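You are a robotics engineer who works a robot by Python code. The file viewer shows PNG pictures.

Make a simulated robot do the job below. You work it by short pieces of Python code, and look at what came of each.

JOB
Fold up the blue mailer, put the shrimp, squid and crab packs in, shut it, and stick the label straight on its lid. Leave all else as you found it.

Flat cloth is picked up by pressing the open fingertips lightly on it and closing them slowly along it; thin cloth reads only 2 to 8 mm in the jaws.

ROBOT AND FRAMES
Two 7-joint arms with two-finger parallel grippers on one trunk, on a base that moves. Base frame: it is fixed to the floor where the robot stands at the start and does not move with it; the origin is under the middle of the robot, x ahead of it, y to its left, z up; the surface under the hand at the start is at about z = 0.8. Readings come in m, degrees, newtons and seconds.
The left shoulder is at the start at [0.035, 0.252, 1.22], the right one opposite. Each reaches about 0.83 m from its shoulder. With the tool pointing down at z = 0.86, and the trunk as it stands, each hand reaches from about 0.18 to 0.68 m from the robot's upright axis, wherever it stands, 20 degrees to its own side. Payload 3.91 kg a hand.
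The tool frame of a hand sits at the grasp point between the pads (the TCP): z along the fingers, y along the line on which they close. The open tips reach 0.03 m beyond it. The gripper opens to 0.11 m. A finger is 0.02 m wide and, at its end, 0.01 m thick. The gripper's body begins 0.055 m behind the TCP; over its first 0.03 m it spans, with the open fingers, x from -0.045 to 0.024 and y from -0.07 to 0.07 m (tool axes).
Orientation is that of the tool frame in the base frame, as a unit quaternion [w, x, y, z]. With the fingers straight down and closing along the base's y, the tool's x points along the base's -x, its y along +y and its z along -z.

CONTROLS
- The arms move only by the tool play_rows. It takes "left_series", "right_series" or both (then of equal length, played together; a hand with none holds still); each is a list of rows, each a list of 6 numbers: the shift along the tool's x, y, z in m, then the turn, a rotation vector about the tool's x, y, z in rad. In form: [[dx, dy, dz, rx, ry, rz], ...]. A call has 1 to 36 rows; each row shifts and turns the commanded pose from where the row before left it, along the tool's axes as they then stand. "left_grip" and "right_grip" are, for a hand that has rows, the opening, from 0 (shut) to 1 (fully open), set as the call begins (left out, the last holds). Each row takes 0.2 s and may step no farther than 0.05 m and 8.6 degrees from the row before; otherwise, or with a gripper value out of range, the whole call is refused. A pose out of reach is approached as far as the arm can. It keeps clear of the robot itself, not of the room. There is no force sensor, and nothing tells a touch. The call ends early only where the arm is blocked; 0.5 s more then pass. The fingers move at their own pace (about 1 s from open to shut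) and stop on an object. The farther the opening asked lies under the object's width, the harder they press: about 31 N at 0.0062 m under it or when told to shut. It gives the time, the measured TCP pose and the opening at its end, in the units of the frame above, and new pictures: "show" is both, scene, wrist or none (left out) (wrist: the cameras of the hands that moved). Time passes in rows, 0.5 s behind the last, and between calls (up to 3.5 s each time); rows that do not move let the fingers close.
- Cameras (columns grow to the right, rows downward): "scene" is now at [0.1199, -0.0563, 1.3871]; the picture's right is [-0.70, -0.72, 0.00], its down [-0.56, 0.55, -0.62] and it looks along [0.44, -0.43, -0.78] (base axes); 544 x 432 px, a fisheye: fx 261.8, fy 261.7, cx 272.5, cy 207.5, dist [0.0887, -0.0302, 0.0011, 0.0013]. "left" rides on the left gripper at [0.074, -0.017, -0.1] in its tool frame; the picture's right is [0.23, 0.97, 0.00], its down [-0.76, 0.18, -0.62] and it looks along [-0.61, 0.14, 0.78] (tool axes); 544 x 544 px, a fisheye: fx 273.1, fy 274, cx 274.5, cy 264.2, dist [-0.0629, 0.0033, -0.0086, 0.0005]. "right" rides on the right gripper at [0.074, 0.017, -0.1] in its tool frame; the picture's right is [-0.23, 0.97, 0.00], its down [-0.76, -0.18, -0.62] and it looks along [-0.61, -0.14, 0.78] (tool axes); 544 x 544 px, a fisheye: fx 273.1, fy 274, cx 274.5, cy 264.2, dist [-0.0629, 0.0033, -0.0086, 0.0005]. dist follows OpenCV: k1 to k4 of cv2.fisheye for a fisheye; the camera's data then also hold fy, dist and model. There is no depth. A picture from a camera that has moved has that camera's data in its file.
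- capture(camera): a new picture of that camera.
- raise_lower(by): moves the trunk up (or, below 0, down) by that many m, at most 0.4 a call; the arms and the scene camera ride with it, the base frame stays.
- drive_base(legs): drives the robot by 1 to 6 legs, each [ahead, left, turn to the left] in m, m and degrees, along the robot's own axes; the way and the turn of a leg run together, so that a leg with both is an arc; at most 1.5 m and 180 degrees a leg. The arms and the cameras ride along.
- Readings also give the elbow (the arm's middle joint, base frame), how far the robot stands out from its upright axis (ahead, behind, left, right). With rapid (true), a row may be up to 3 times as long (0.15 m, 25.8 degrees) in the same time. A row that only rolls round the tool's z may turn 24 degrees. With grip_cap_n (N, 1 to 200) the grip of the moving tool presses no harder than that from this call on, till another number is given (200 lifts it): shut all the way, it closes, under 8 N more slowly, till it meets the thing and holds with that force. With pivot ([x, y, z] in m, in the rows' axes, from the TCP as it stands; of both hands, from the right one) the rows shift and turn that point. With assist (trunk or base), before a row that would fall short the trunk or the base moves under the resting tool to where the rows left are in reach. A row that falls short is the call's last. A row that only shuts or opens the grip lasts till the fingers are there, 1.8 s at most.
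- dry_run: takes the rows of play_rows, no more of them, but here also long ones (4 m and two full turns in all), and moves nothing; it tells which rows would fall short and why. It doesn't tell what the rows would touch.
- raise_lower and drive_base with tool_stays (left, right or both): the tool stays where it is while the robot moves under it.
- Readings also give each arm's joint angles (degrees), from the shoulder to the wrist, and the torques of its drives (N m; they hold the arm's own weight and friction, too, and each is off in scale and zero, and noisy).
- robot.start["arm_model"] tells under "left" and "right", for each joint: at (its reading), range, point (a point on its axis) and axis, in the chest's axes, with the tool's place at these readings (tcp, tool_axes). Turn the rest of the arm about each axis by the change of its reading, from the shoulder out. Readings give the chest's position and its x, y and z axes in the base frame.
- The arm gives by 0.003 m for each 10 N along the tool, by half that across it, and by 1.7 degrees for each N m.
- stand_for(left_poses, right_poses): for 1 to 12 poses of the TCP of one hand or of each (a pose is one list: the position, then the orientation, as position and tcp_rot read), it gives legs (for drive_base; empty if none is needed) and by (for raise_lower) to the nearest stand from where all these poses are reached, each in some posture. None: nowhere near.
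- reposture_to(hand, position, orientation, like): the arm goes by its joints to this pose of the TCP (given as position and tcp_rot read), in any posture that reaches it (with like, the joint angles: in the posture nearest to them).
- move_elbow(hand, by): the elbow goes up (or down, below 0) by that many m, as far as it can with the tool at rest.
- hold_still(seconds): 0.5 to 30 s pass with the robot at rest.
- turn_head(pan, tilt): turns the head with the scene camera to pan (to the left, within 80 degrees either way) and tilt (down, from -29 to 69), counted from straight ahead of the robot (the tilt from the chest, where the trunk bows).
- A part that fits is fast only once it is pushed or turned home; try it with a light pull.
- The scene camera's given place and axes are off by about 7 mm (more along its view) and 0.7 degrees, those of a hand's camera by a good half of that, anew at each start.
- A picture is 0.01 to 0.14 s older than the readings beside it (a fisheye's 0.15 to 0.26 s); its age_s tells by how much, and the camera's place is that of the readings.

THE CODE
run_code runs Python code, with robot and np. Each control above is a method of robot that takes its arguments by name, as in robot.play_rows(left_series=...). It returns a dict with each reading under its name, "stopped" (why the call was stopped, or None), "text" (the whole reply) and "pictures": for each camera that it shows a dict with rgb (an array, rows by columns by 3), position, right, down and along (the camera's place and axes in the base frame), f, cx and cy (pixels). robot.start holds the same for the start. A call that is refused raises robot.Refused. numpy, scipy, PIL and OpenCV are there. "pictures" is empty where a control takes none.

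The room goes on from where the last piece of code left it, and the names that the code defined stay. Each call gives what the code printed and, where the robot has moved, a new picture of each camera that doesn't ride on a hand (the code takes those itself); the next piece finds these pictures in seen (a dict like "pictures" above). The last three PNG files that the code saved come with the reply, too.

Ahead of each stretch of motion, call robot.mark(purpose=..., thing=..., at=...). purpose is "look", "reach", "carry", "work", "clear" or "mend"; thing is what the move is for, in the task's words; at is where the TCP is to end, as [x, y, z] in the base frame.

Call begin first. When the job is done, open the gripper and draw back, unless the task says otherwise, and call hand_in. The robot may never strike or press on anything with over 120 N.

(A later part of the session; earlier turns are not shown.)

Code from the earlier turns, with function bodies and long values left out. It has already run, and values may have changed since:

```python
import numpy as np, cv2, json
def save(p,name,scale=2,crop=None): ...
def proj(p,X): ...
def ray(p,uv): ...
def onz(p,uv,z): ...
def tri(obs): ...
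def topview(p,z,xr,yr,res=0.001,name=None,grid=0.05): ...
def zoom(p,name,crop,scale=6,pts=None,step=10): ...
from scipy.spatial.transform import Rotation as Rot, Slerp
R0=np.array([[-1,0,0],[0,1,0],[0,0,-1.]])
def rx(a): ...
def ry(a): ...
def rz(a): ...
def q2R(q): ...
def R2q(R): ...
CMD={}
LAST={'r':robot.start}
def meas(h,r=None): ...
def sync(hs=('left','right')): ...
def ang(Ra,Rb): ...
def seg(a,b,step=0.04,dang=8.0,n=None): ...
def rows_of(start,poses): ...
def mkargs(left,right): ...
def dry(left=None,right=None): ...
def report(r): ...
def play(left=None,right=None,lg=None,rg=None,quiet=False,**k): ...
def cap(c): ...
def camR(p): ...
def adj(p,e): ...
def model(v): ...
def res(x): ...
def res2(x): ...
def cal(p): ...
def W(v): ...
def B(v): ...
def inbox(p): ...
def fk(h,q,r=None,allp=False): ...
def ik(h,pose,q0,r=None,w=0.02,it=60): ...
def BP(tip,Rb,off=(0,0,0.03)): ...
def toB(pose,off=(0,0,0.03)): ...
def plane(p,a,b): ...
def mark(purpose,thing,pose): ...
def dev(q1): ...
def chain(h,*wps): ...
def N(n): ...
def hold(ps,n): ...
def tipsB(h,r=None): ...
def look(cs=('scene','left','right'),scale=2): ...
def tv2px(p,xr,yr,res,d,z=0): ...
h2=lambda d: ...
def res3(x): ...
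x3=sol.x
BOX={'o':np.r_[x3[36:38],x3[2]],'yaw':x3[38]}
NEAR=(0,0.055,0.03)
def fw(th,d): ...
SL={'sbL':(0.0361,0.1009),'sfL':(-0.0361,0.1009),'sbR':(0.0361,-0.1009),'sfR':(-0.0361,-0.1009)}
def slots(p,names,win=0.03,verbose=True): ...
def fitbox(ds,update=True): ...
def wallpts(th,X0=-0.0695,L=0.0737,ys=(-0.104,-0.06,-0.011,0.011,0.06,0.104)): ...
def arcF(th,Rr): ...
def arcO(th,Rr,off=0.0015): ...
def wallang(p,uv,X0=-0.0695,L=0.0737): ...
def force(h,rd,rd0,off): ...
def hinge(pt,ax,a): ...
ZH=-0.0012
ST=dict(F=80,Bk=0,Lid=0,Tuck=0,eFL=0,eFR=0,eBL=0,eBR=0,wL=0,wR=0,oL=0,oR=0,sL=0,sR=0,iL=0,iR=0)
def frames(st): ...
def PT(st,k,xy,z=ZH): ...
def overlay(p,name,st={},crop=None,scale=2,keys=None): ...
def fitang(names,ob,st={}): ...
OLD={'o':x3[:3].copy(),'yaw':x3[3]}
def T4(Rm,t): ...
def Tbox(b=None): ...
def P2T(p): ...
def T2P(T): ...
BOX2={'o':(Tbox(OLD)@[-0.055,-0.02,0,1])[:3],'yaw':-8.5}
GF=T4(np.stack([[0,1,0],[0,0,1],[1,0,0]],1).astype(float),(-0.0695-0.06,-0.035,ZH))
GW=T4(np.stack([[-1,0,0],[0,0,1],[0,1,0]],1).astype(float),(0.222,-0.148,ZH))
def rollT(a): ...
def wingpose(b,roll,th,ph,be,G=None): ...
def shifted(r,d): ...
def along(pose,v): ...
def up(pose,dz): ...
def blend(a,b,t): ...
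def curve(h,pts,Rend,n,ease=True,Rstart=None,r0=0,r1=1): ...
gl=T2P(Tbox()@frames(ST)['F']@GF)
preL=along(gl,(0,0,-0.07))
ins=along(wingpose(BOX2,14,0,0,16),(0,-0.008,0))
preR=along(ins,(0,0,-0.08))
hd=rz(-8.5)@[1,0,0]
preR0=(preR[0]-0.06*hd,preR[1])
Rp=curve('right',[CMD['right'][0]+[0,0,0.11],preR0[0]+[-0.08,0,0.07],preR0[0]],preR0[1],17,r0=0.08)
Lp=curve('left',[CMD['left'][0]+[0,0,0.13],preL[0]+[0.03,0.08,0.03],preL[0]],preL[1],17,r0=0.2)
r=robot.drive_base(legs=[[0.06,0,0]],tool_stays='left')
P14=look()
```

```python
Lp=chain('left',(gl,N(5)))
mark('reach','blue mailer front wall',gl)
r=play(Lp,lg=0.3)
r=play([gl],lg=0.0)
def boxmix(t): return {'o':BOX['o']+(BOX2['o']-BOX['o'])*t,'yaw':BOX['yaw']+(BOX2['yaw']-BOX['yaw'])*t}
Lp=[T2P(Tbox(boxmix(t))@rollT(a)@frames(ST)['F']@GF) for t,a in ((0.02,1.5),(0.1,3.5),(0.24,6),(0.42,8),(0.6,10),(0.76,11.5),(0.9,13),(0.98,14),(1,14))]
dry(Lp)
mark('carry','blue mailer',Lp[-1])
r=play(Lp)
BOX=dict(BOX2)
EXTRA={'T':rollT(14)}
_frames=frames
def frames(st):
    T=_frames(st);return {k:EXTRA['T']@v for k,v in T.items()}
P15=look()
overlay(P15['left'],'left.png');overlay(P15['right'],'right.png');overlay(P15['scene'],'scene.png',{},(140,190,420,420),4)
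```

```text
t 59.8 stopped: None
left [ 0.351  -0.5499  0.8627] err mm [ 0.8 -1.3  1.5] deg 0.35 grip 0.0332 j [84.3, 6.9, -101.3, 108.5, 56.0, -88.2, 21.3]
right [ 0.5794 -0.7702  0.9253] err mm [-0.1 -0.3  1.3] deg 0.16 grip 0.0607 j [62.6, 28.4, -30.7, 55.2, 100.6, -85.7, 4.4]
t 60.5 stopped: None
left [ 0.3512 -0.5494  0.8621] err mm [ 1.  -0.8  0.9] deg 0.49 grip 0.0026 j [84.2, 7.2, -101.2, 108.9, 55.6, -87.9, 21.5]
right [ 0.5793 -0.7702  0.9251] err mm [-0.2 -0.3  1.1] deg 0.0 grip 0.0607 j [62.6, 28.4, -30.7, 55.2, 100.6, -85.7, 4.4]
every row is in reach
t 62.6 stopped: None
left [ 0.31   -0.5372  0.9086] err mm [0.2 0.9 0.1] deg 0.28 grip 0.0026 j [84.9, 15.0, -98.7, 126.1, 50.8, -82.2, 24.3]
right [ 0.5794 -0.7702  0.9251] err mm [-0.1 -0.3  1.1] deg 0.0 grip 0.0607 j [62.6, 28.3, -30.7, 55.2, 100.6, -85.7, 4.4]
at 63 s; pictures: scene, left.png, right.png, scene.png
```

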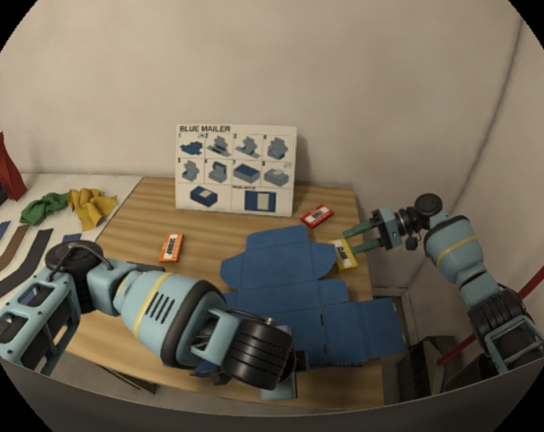

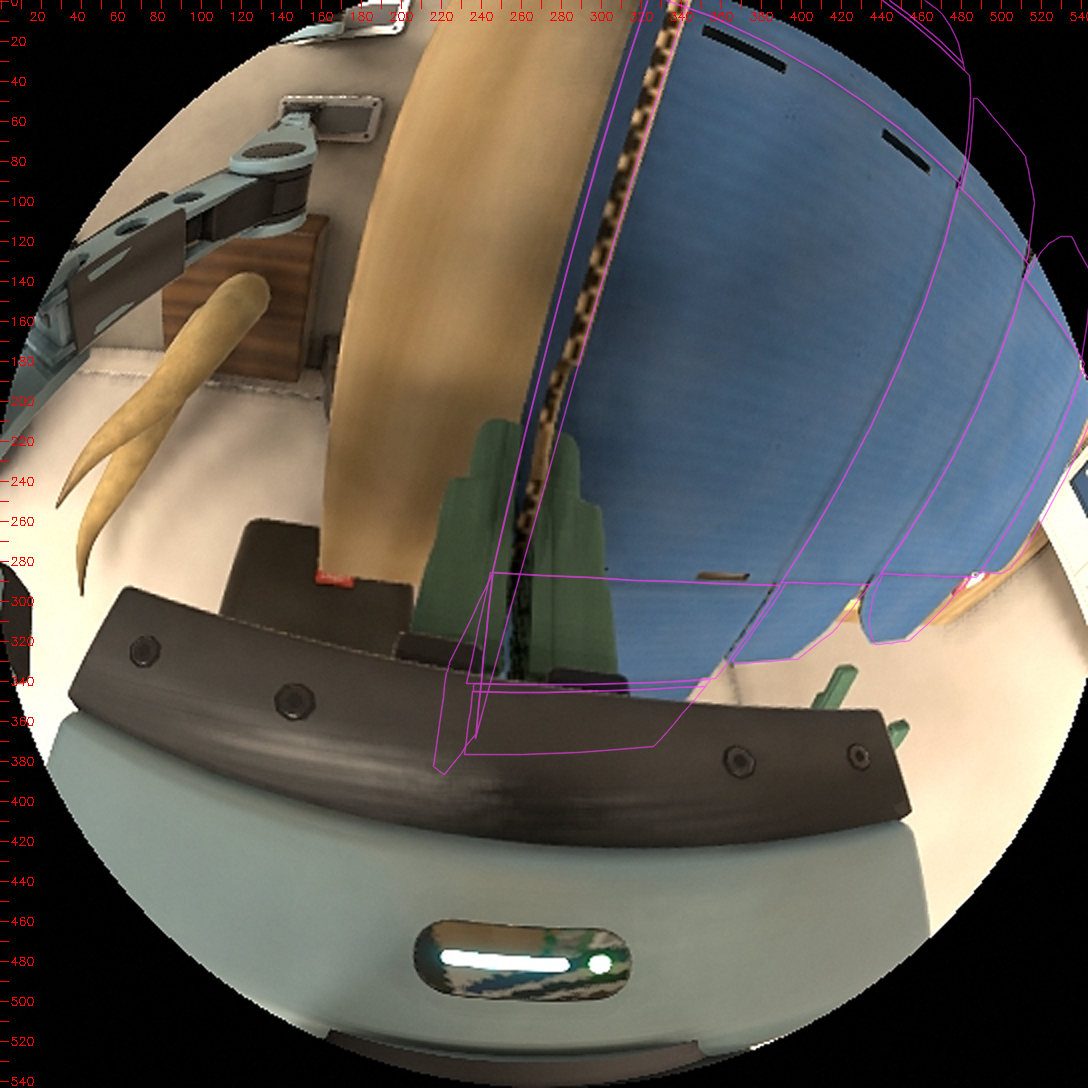

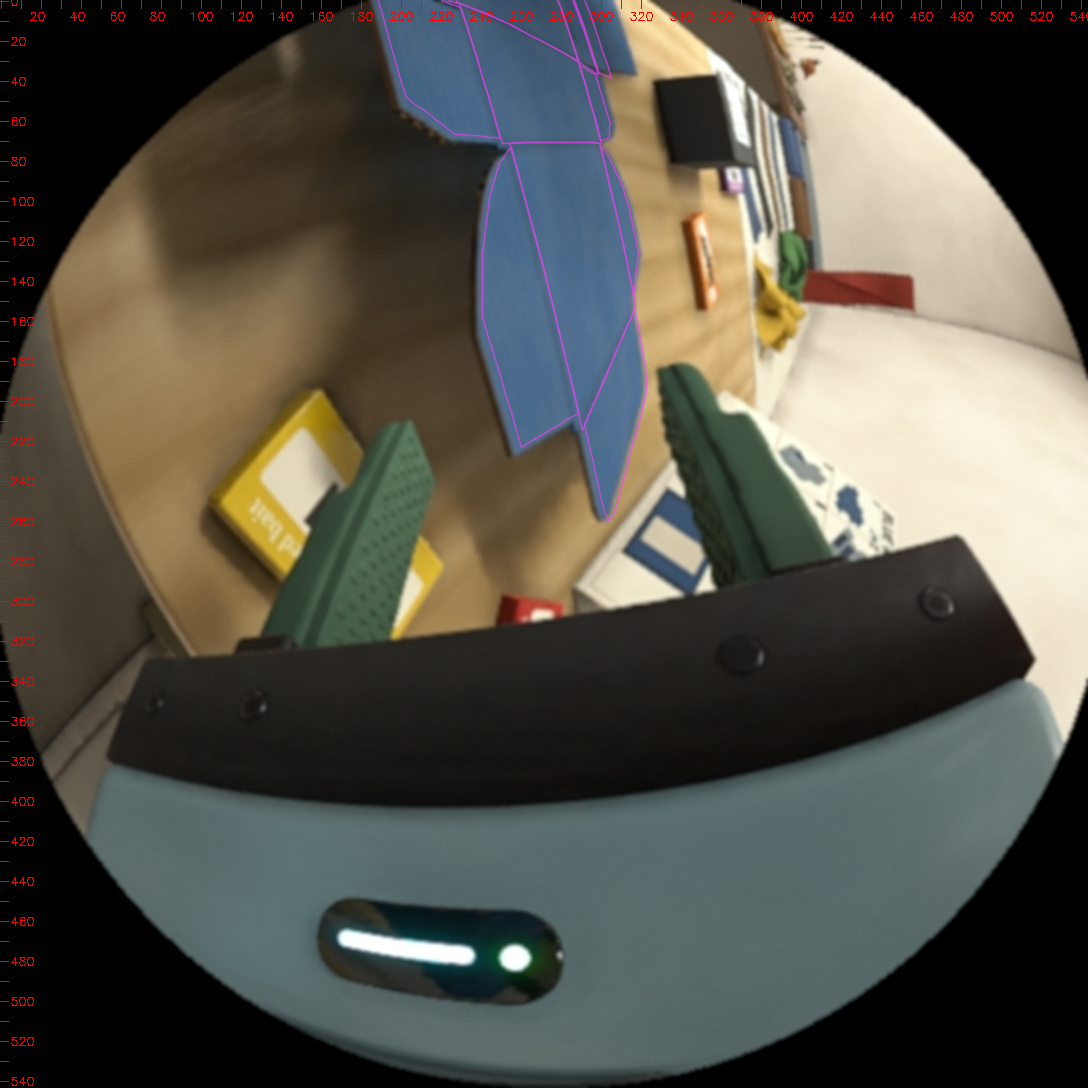

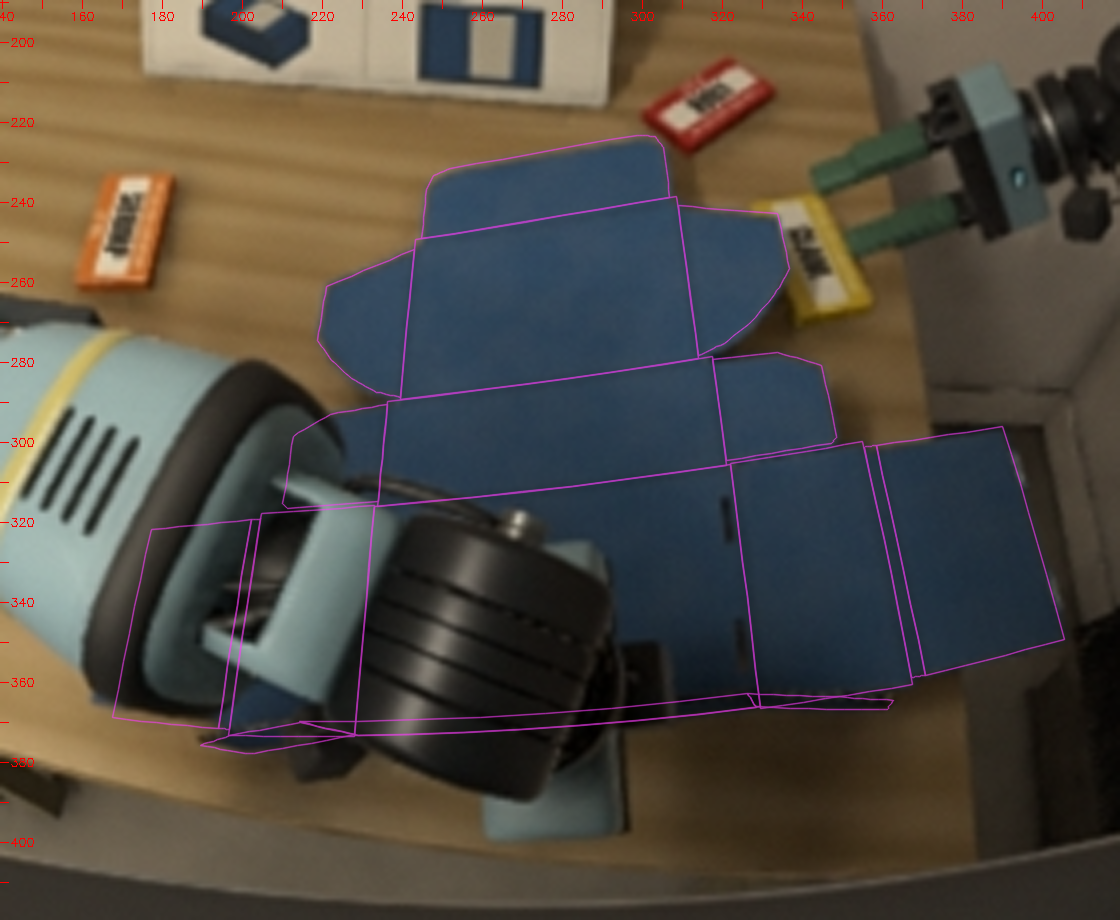

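```python
def wingpose(b,roll,th,ph,be,G=None): return T2P(Tbox(b)@rollT(roll)@_frames({**ST,'Bk':th,'Lid':ph,'wR':be})['wR']@(GW if G is None else G))
g=wingpose(BOX,14,0,0,14)
Rp=chain('right',(along(g,(0,-0.006,0)),N(5)))
mark('reach','blue mailer lid wing',g)
r=play(None,Rp)
r=play(None,[g,g,g,g],rg=0.0)
Lp=[];Rp=[]
for t in (0.08,0.22,0.4,0.58,0.76,0.9,1.0):
    Lp.append(T2P(Tbox()@rollT(14*(1-t))@_frames(ST)['F']@GF));Rp.append(wingpose(BOX,14*(1-t),28*t,0,14))
dry(Lp,Rp)
mark('work','blue mailer back wall',Rp[-1])
r=play(Lp,Rp)
EXTRA['T']=np.eye(4);ST.update(Bk=28,wR=14)
print(r['left_joint torques'],r['right_joint torques'])
P16=look()
overlay(P16['left'],'left.png');overlay(P16['right'],'right.png');overlay(P16['scene'],'scene.png',{},(140,190,420,420),4)
```

```text
t 64.6 stopped: None
left [ 0.3097 -0.5372  0.9087] err mm [-0.1  0.9  0.2] deg 0.28 grip 0.0026 j [84.8, 15.0, -98.7, 126.2, 50.8, -82.2, 24.3]
right [ 0.5884 -0.7041  0.8861] err mm [-1.4 -0.5  1.1] deg 0.38 grip 0.0607 j [60.9, 20.9, -32.0, 51.9, 97.8, -80.0, 2.4]
t 65.5 stopped: None
left [ 0.3097 -0.537   0.9089] err mm [-0.1  1.1  0.4] deg 0.21 grip 0.0026 j [84.7, 15.2, -98.6, 126.3, 50.6, -82.0, 24.4]
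right [ 0.5896 -0.7031  0.8911] err mm [-0.6 -2.3  0.8] deg 0.36 grip 0.002 j [60.6, 21.1, -31.7, 53.1, 98.1, -80.0, 3.2]
every row is in reach
t 67.4 stopped: None
left [ 0.3047 -0.5576  0.8616] err mm [-2.   1.   0.4] deg 0.38 grip 0.0026 j [83.2, 3.5, -103.3, 112.3, 54.7, -89.4, 22.5]
right [ 0.5668 -0.7129  0.887 ] err mm [ 2.  -3.1  2.3] deg 0.41 grip 0.002 j [49.3, 21.0, -20.3, 58.1, 106.5, -77.5, -30.0]
[14.49, -2.69, 6.51, 0.16, -1.12, -0.04, -0.11] [17.36, 0.75, 2.57, 6.1, 0.88, -1.32, -0.24]
at 67 s; pictures: scene, left.png, right.png, scene.png
```

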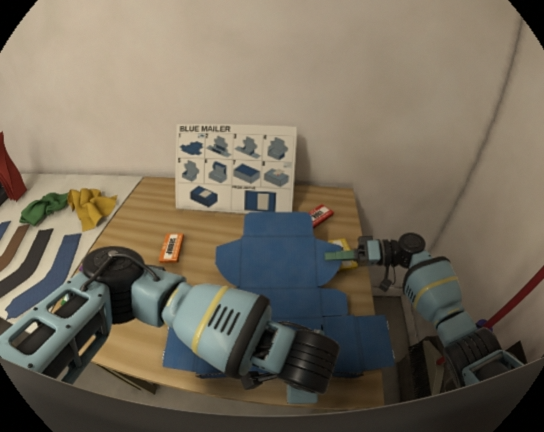

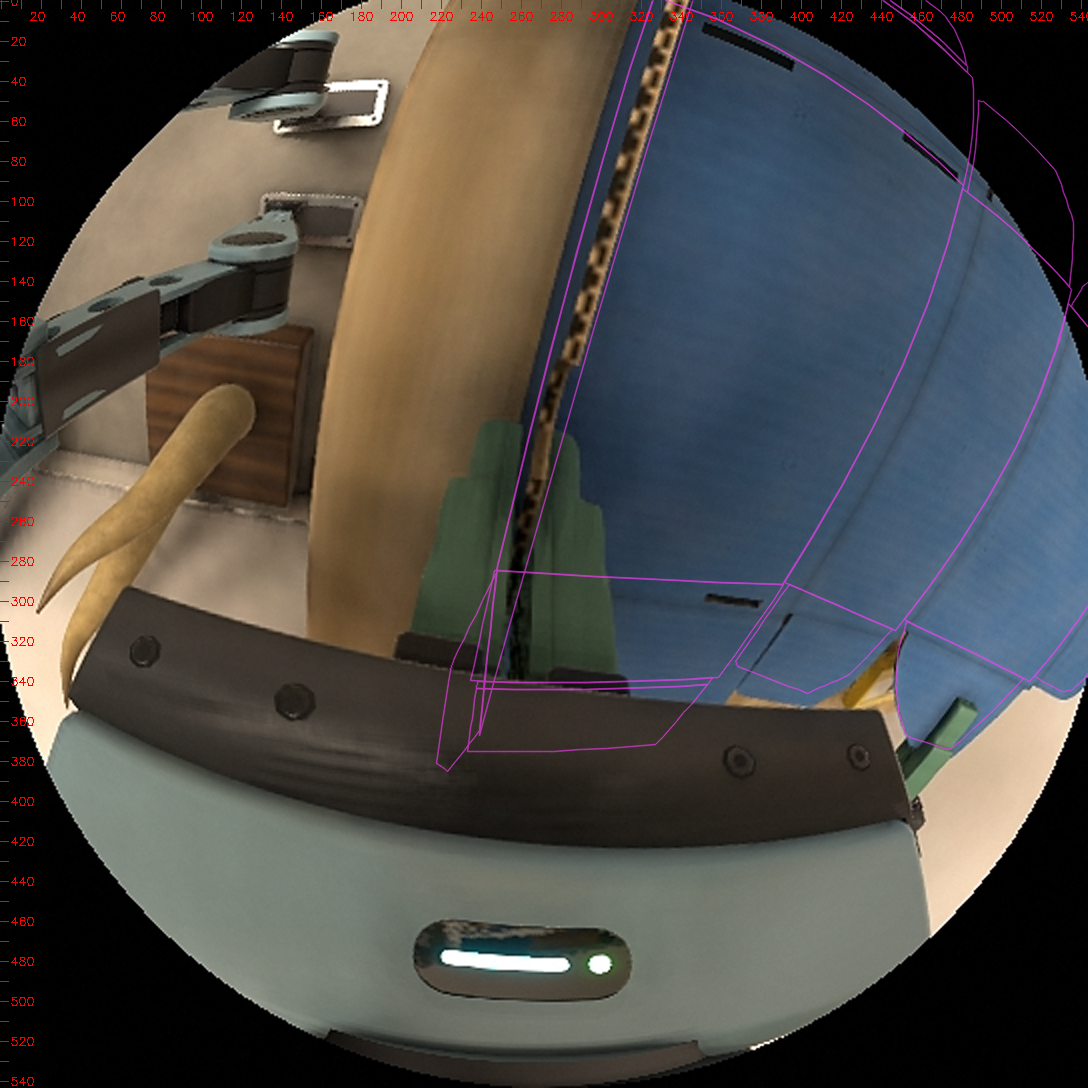

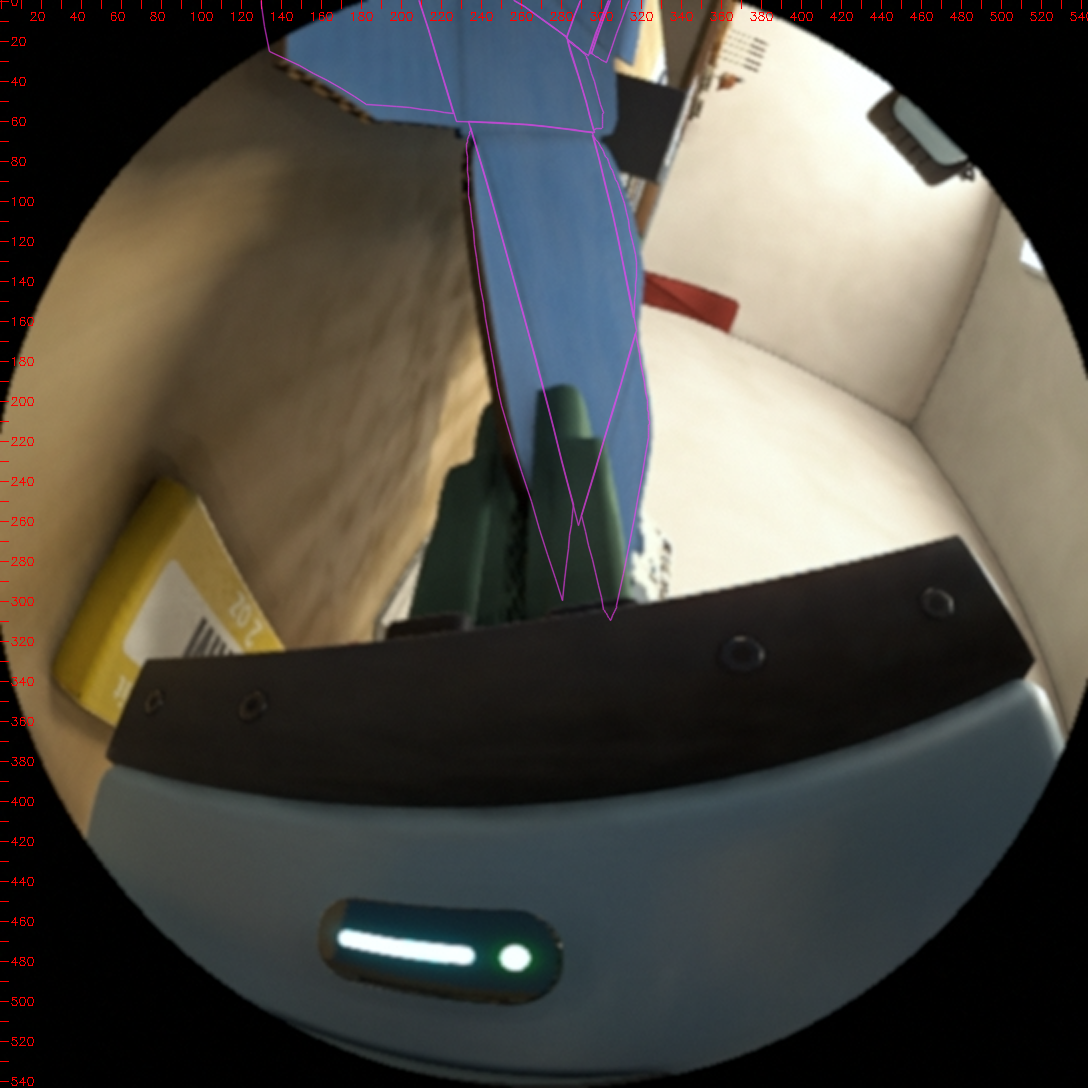

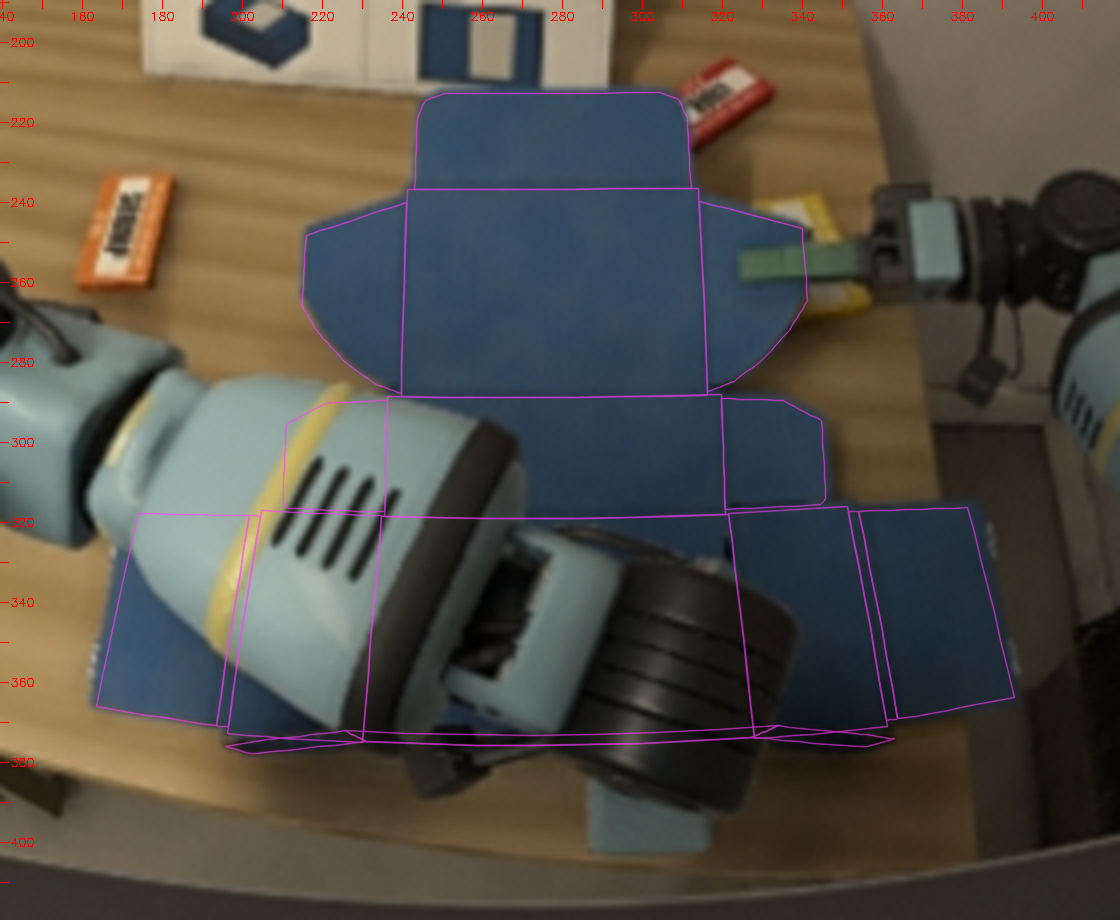

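```python
RL=rz(-90)@R0
tgt=BP((0.0,0.226,-0.008),RL)
c0=CMD['left']
Lp=[c0]+seg(c0,along(c0,(0,0,-0.03)),n=1)
sv=CMD['left'];CMD['left']=Lp[-1]
Lp+=curve('left',[along(c0,(0,0,-0.11))[0],up(tgt,0.17)[0],up(tgt,0.035)[0]],tgt[1],11);CMD['left']=sv
Lp+=[up(tgt,0.022),up(tgt,0.012),up(tgt,0.005),tgt]
for a in Lp: print(toB(a)[0])
dry(Lp)
mark('reach','blue mailer left side flap',tgt)
r=play(Lp,lg=0.8)
print(tipsB('left'),r['left_joint torques'],r['right_joint torques'])
P17=look()
overlay(P17['left'],'left.png');overlay(P17['right'],'right.png');overlay(P17['scene'],'scene.png',{},(140,190,420,420),4)
```

```text
[-0.0745 -0.035   0.0284]
[-0.0794 -0.035   0.058 ]
[-0.0811 -0.0325  0.0709]
[-0.0801 -0.0221  0.0865]
[-0.075  -0.0006  0.1021]
[-0.0653  0.0322  0.1148]
[-0.0521  0.0734  0.1218]
[-0.0371  0.1176  0.1213]
[-0.0228  0.1588  0.1124]
[-0.0114  0.1916  0.0955]
[-0.0039  0.2131  0.073 ]
[-0.0005  0.2235  0.0486]
[0.    0.226 0.027]
[0.    0.226 0.014]
[0.    0.226 0.004]
[ 0.     0.226 -0.003]
[ 0.     0.226 -0.008]
every row is in reach
t 71.7 stopped: None
left [ 0.4241 -0.3138  0.8331] err mm [ 0.3 -1.6  7.9] deg 0.35 grip 0.0884 j [81.4, 49.0, -98.1, 117.5, 62.5, -74.4, -16.9]
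right [ 0.5622 -0.7101  0.8852] err mm [-2.6 -0.3  0.5] deg 1.06 grip 0.002 j [49.6, 21.0, -20.9, 57.7, 106.2, -78.2, -29.7]
[[-0.0436  0.2245 -0.0003]
 [ 0.0448  0.2241  0.    ]] [7.5, 1.36, 1.17, -0.74, 0.05, 0.0, -0.03] [21.87, 2.68, 6.32, 5.95, 1.76, 0.93, -0.26]
at 72 s; pictures: scene, left.png, right.png, scene.png
```

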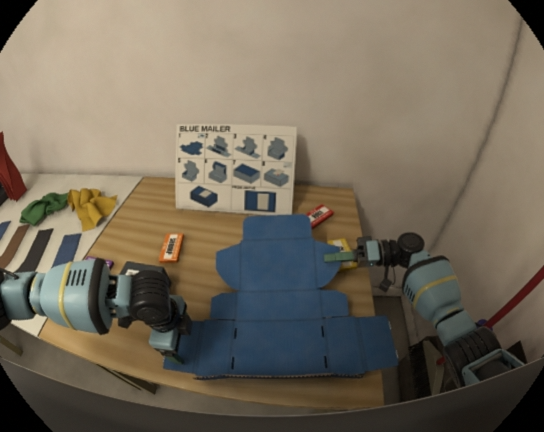

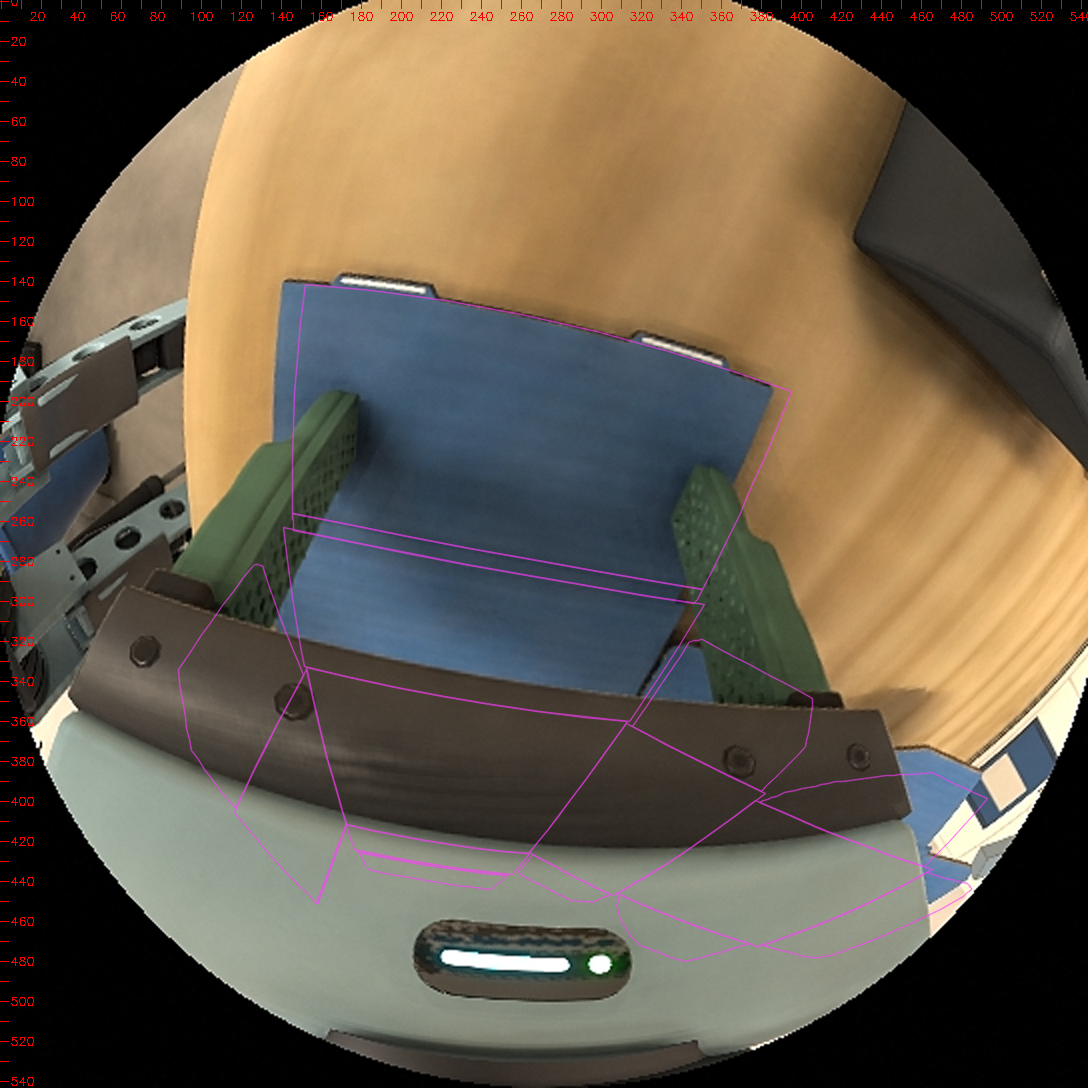

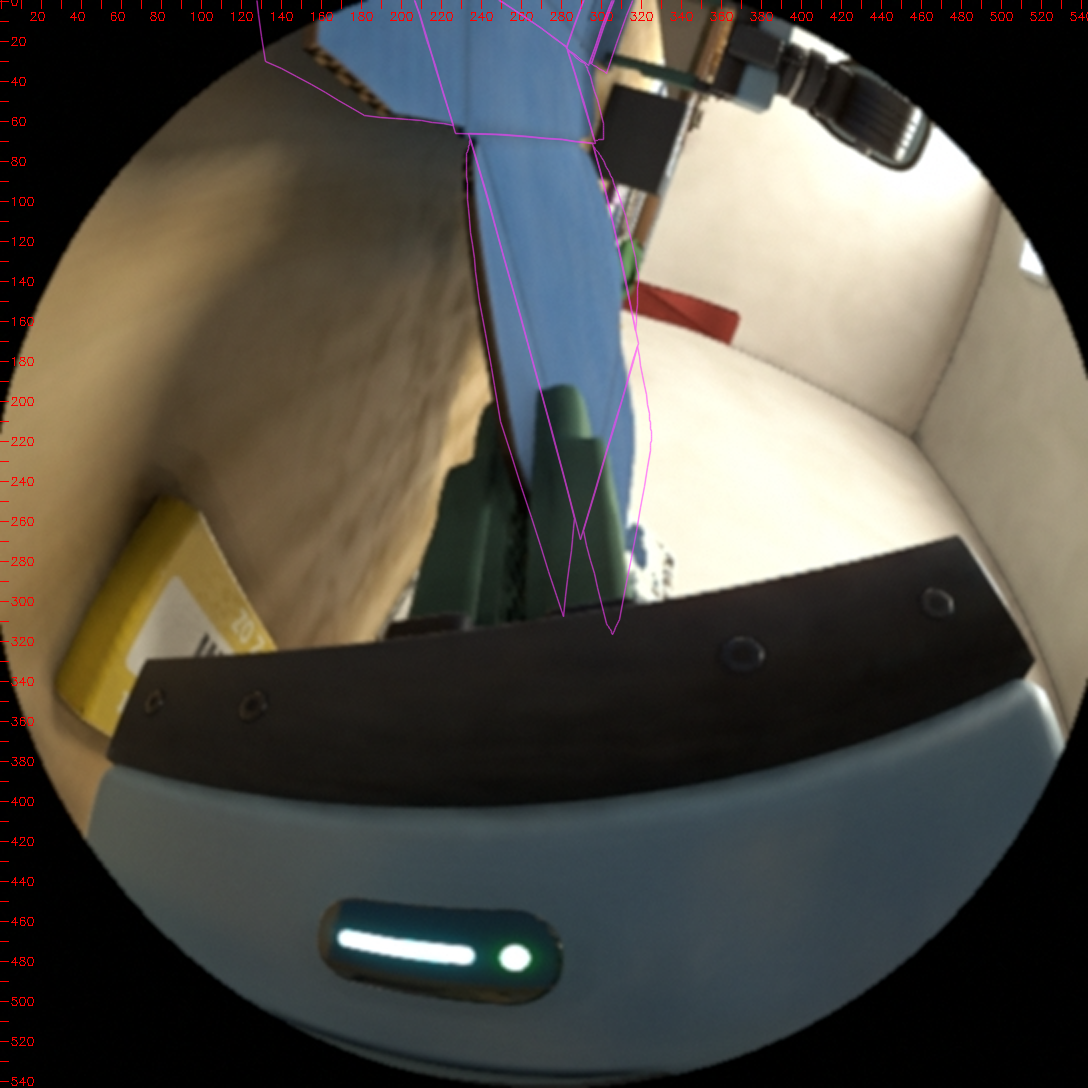

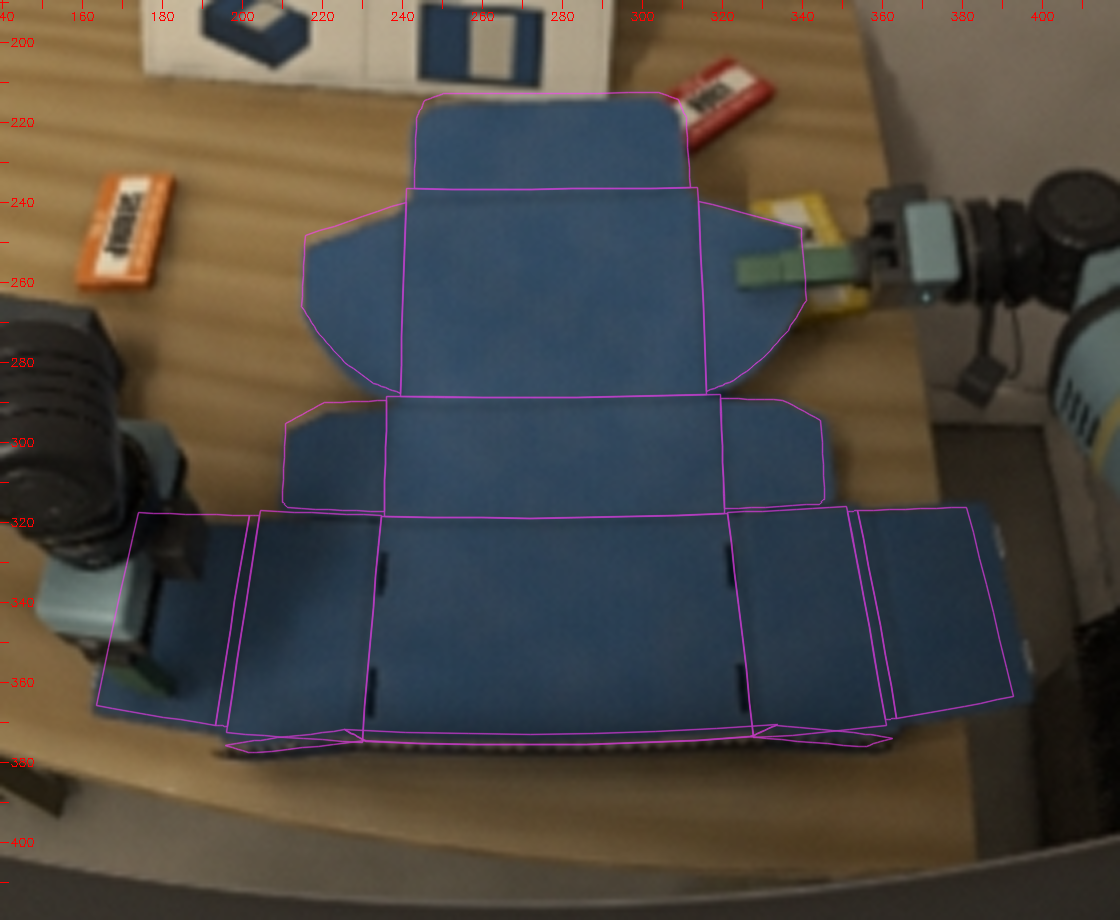

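```python
c=onz(inbox(P17['left']),[(141,140),(385,192)],0);print(c)
d=c[1]-c[0];th=np.degrees(np.arctan2(d[1],d[0]));mid=c.mean(0);print(th,mid)
BOX={'o':W((mid[0],0.0,0)),'yaw':BOX['yaw']}
def wp(th,ph,be,comp=0.001):
    pz=wingpose(BOX,0,th,ph,be);u=rz(BOX['yaw'])@np.array([np.cos(np.radians(th)),0,np.sin(np.radians(th))])
    return (pz[0]-comp*u,pz[1])
ths=[31,36,43,50,57,64,71,78,85,92,99,106,113,120,127,133,139,143,146,148]
Rp=[wp(t,np.interp(t,[28,70,148],[0,-4,-10]),np.interp(t,[28,100,148],[14,0,-12])) for t in ths]
dry(None,Rp)
mark('work','blue mailer back wall',Rp[-1])
r=play(None,Rp)
print(tipsB('left'),r['left_joint torques'],r['right_joint torques'])
ST.update(Bk=147,Lid=-10,wR=-12,eBL=-20,eBR=-20)
P18=look()
overlay(P18['left'],'left.png');overlay(P18['right'],'right.png');overlay(P18['scene'],'scene.png',{},(140,190,420,420),4)
```

```text
[[-0.0688  0.2621  0.    ]
 [ 0.0555  0.2615  0.    ]]
-0.2897751730728829 [-0.0066  0.2618  0.    ]
every row is in reach
t 76.2 stopped: None
left [ 0.4237 -0.314   0.8331] err mm [-0.1 -1.8  7.9] deg 0.35 grip 0.0884 j [81.4, 48.9, -98.1, 117.4, 62.5, -74.5, -16.9]
right [ 0.3182 -0.6768  0.9077] err mm [-0.9 -3.3  6.5] deg 2.09 grip 0.0021 j [8.5, 24.2, -1.6, 108.4, 105.5, -89.2, -130.1]
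[[-0.0373  0.2243 -0.0003]
 [ 0.0511  0.2239  0.    ]] [8.43, 1.56, 1.28, -0.11, -0.07, 0.22, 0.08] [2.2, 4.25, 1.88, 1.96, -2.68, -0.02, 0.22]
at 77 s; pictures: scene, left.png, right.png, scene.png
```

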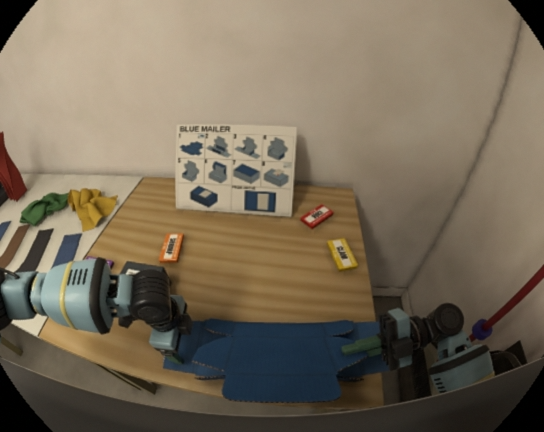

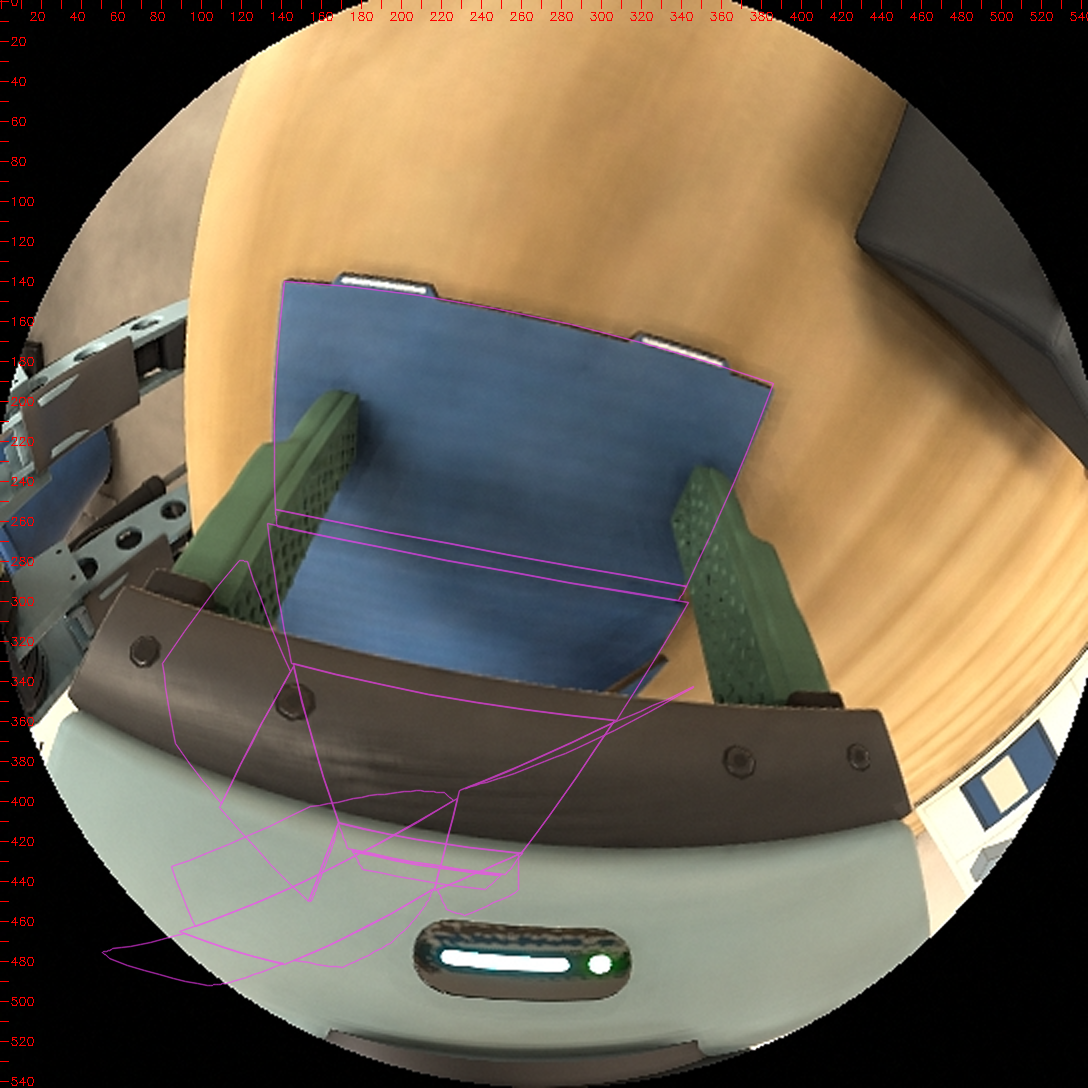

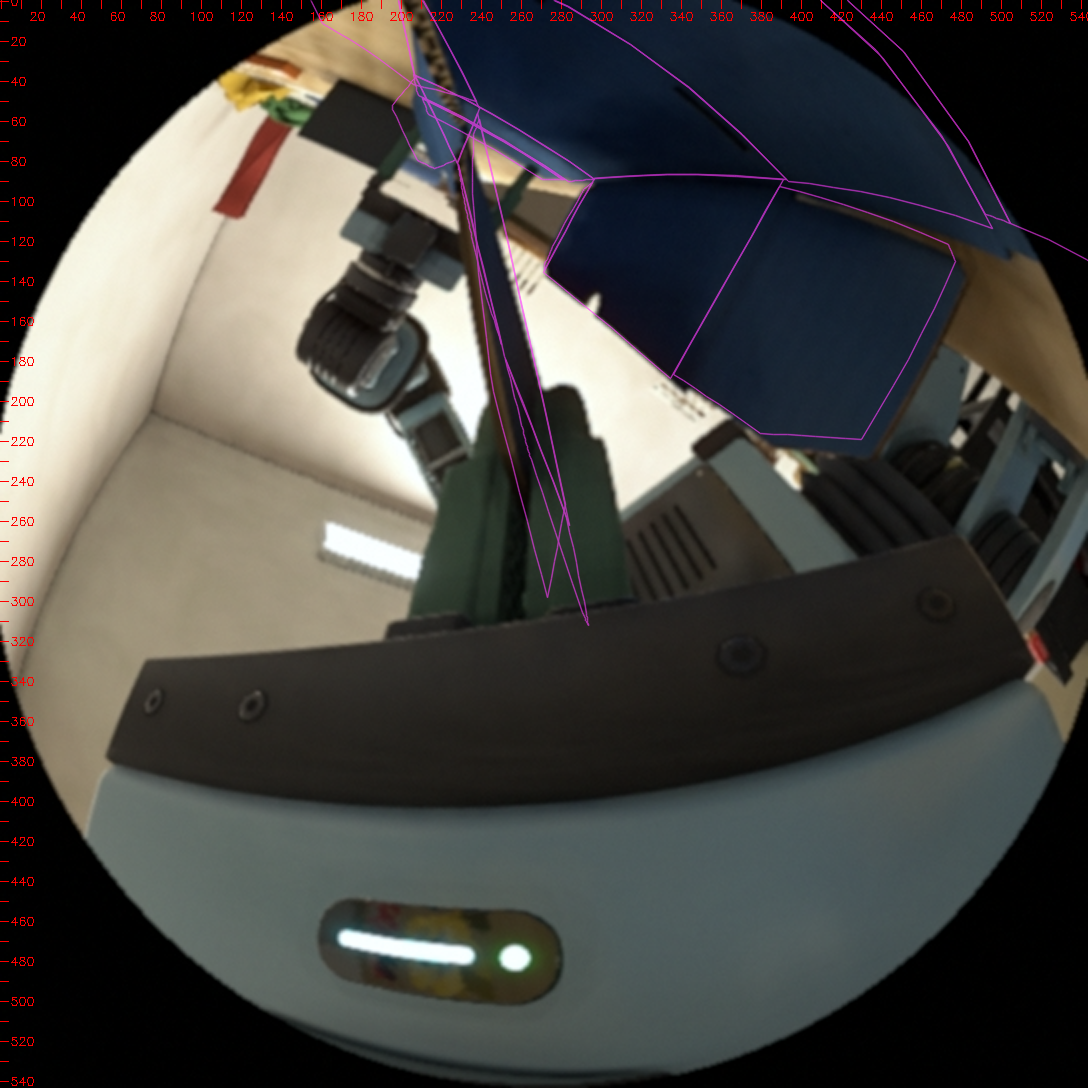

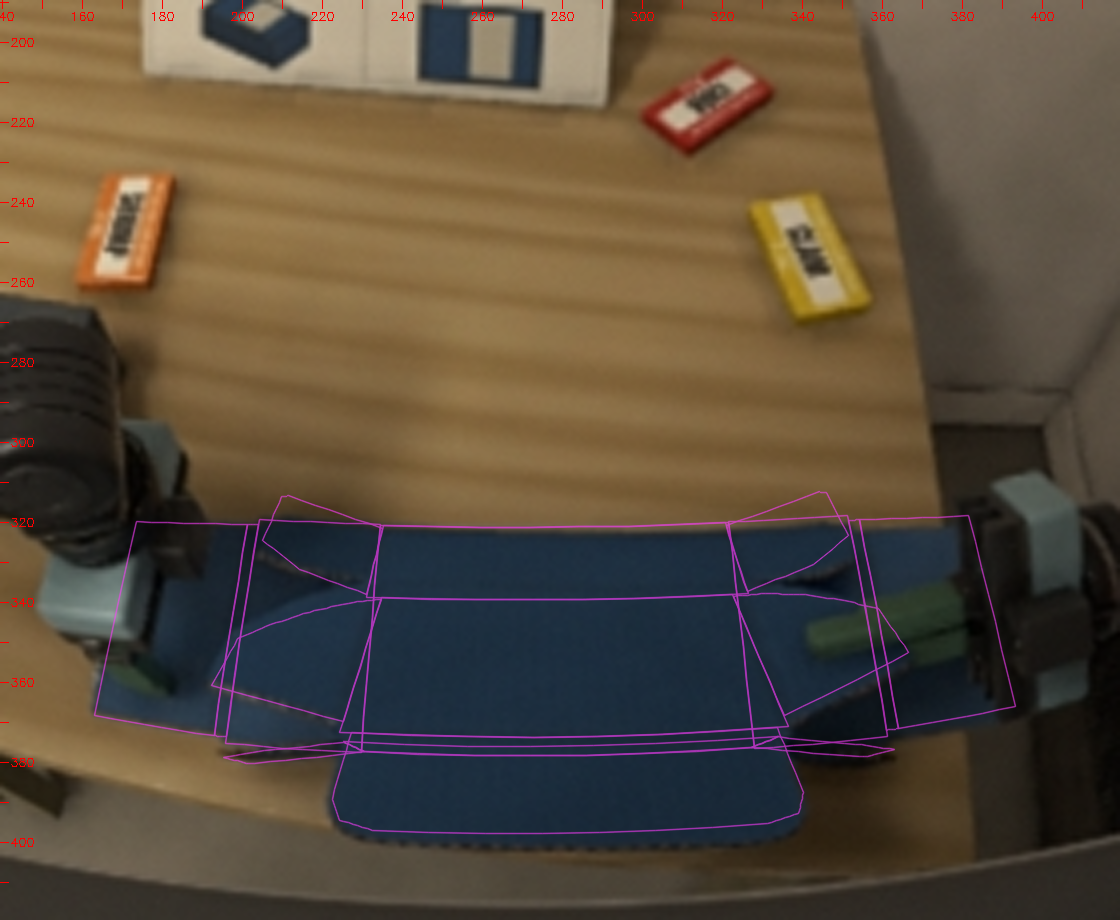

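```python
def brighten(p,g=0.6):
    q=dict(p);q['rgb']=(255*(np.asarray(p['rgb'])/255.)**g).astype(np.uint8);return q
zoom(brighten(P18['right']),'a.png',(170,0,420,200),5)
zoom(brighten(P18['scene']),'b.png',(180,305,400,410),6)
rd=P18['right']['rd'];p,T,pts,axs=fk('right',rd['right_joint angles'],rd,True)
print(toB(meas('right'),(0,0,0)),toB(CMD['right'],(0,0,0)))
Tm=np.linalg.inv(Tbox())@P2T(meas('right'))@np.linalg.inv(GW)
hp=(Tm@[0.144,-0.096,ZH,1])[:3];print('lid hinge by grip',hp,np.hypot(hp[0]-0.0695,hp[2]-ZH),np.degrees(np.arctan2(hp[2]-ZH,hp[0]-0.0695)))
```

```text
(array([-0.0439, -0.1502,  0.1045]), array([[ 0.7609, -0.6383, -0.117 ],
       [-0.0033, -0.184 ,  0.9829],
       [-0.6489, -0.7475, -0.1421]])) (array([-0.0436, -0.1469,  0.098 ]), array([[ 0.7431, -0.6545, -0.1391],
       [-0.    , -0.2079,  0.9781],
       [-0.6691, -0.7269, -0.1545]]))
lid hinge by grip [ 0.0093 -0.0994  0.0465] 0.07676455362875267 141.60378645912138
at 77 s; pictures: a.png, b.png
```

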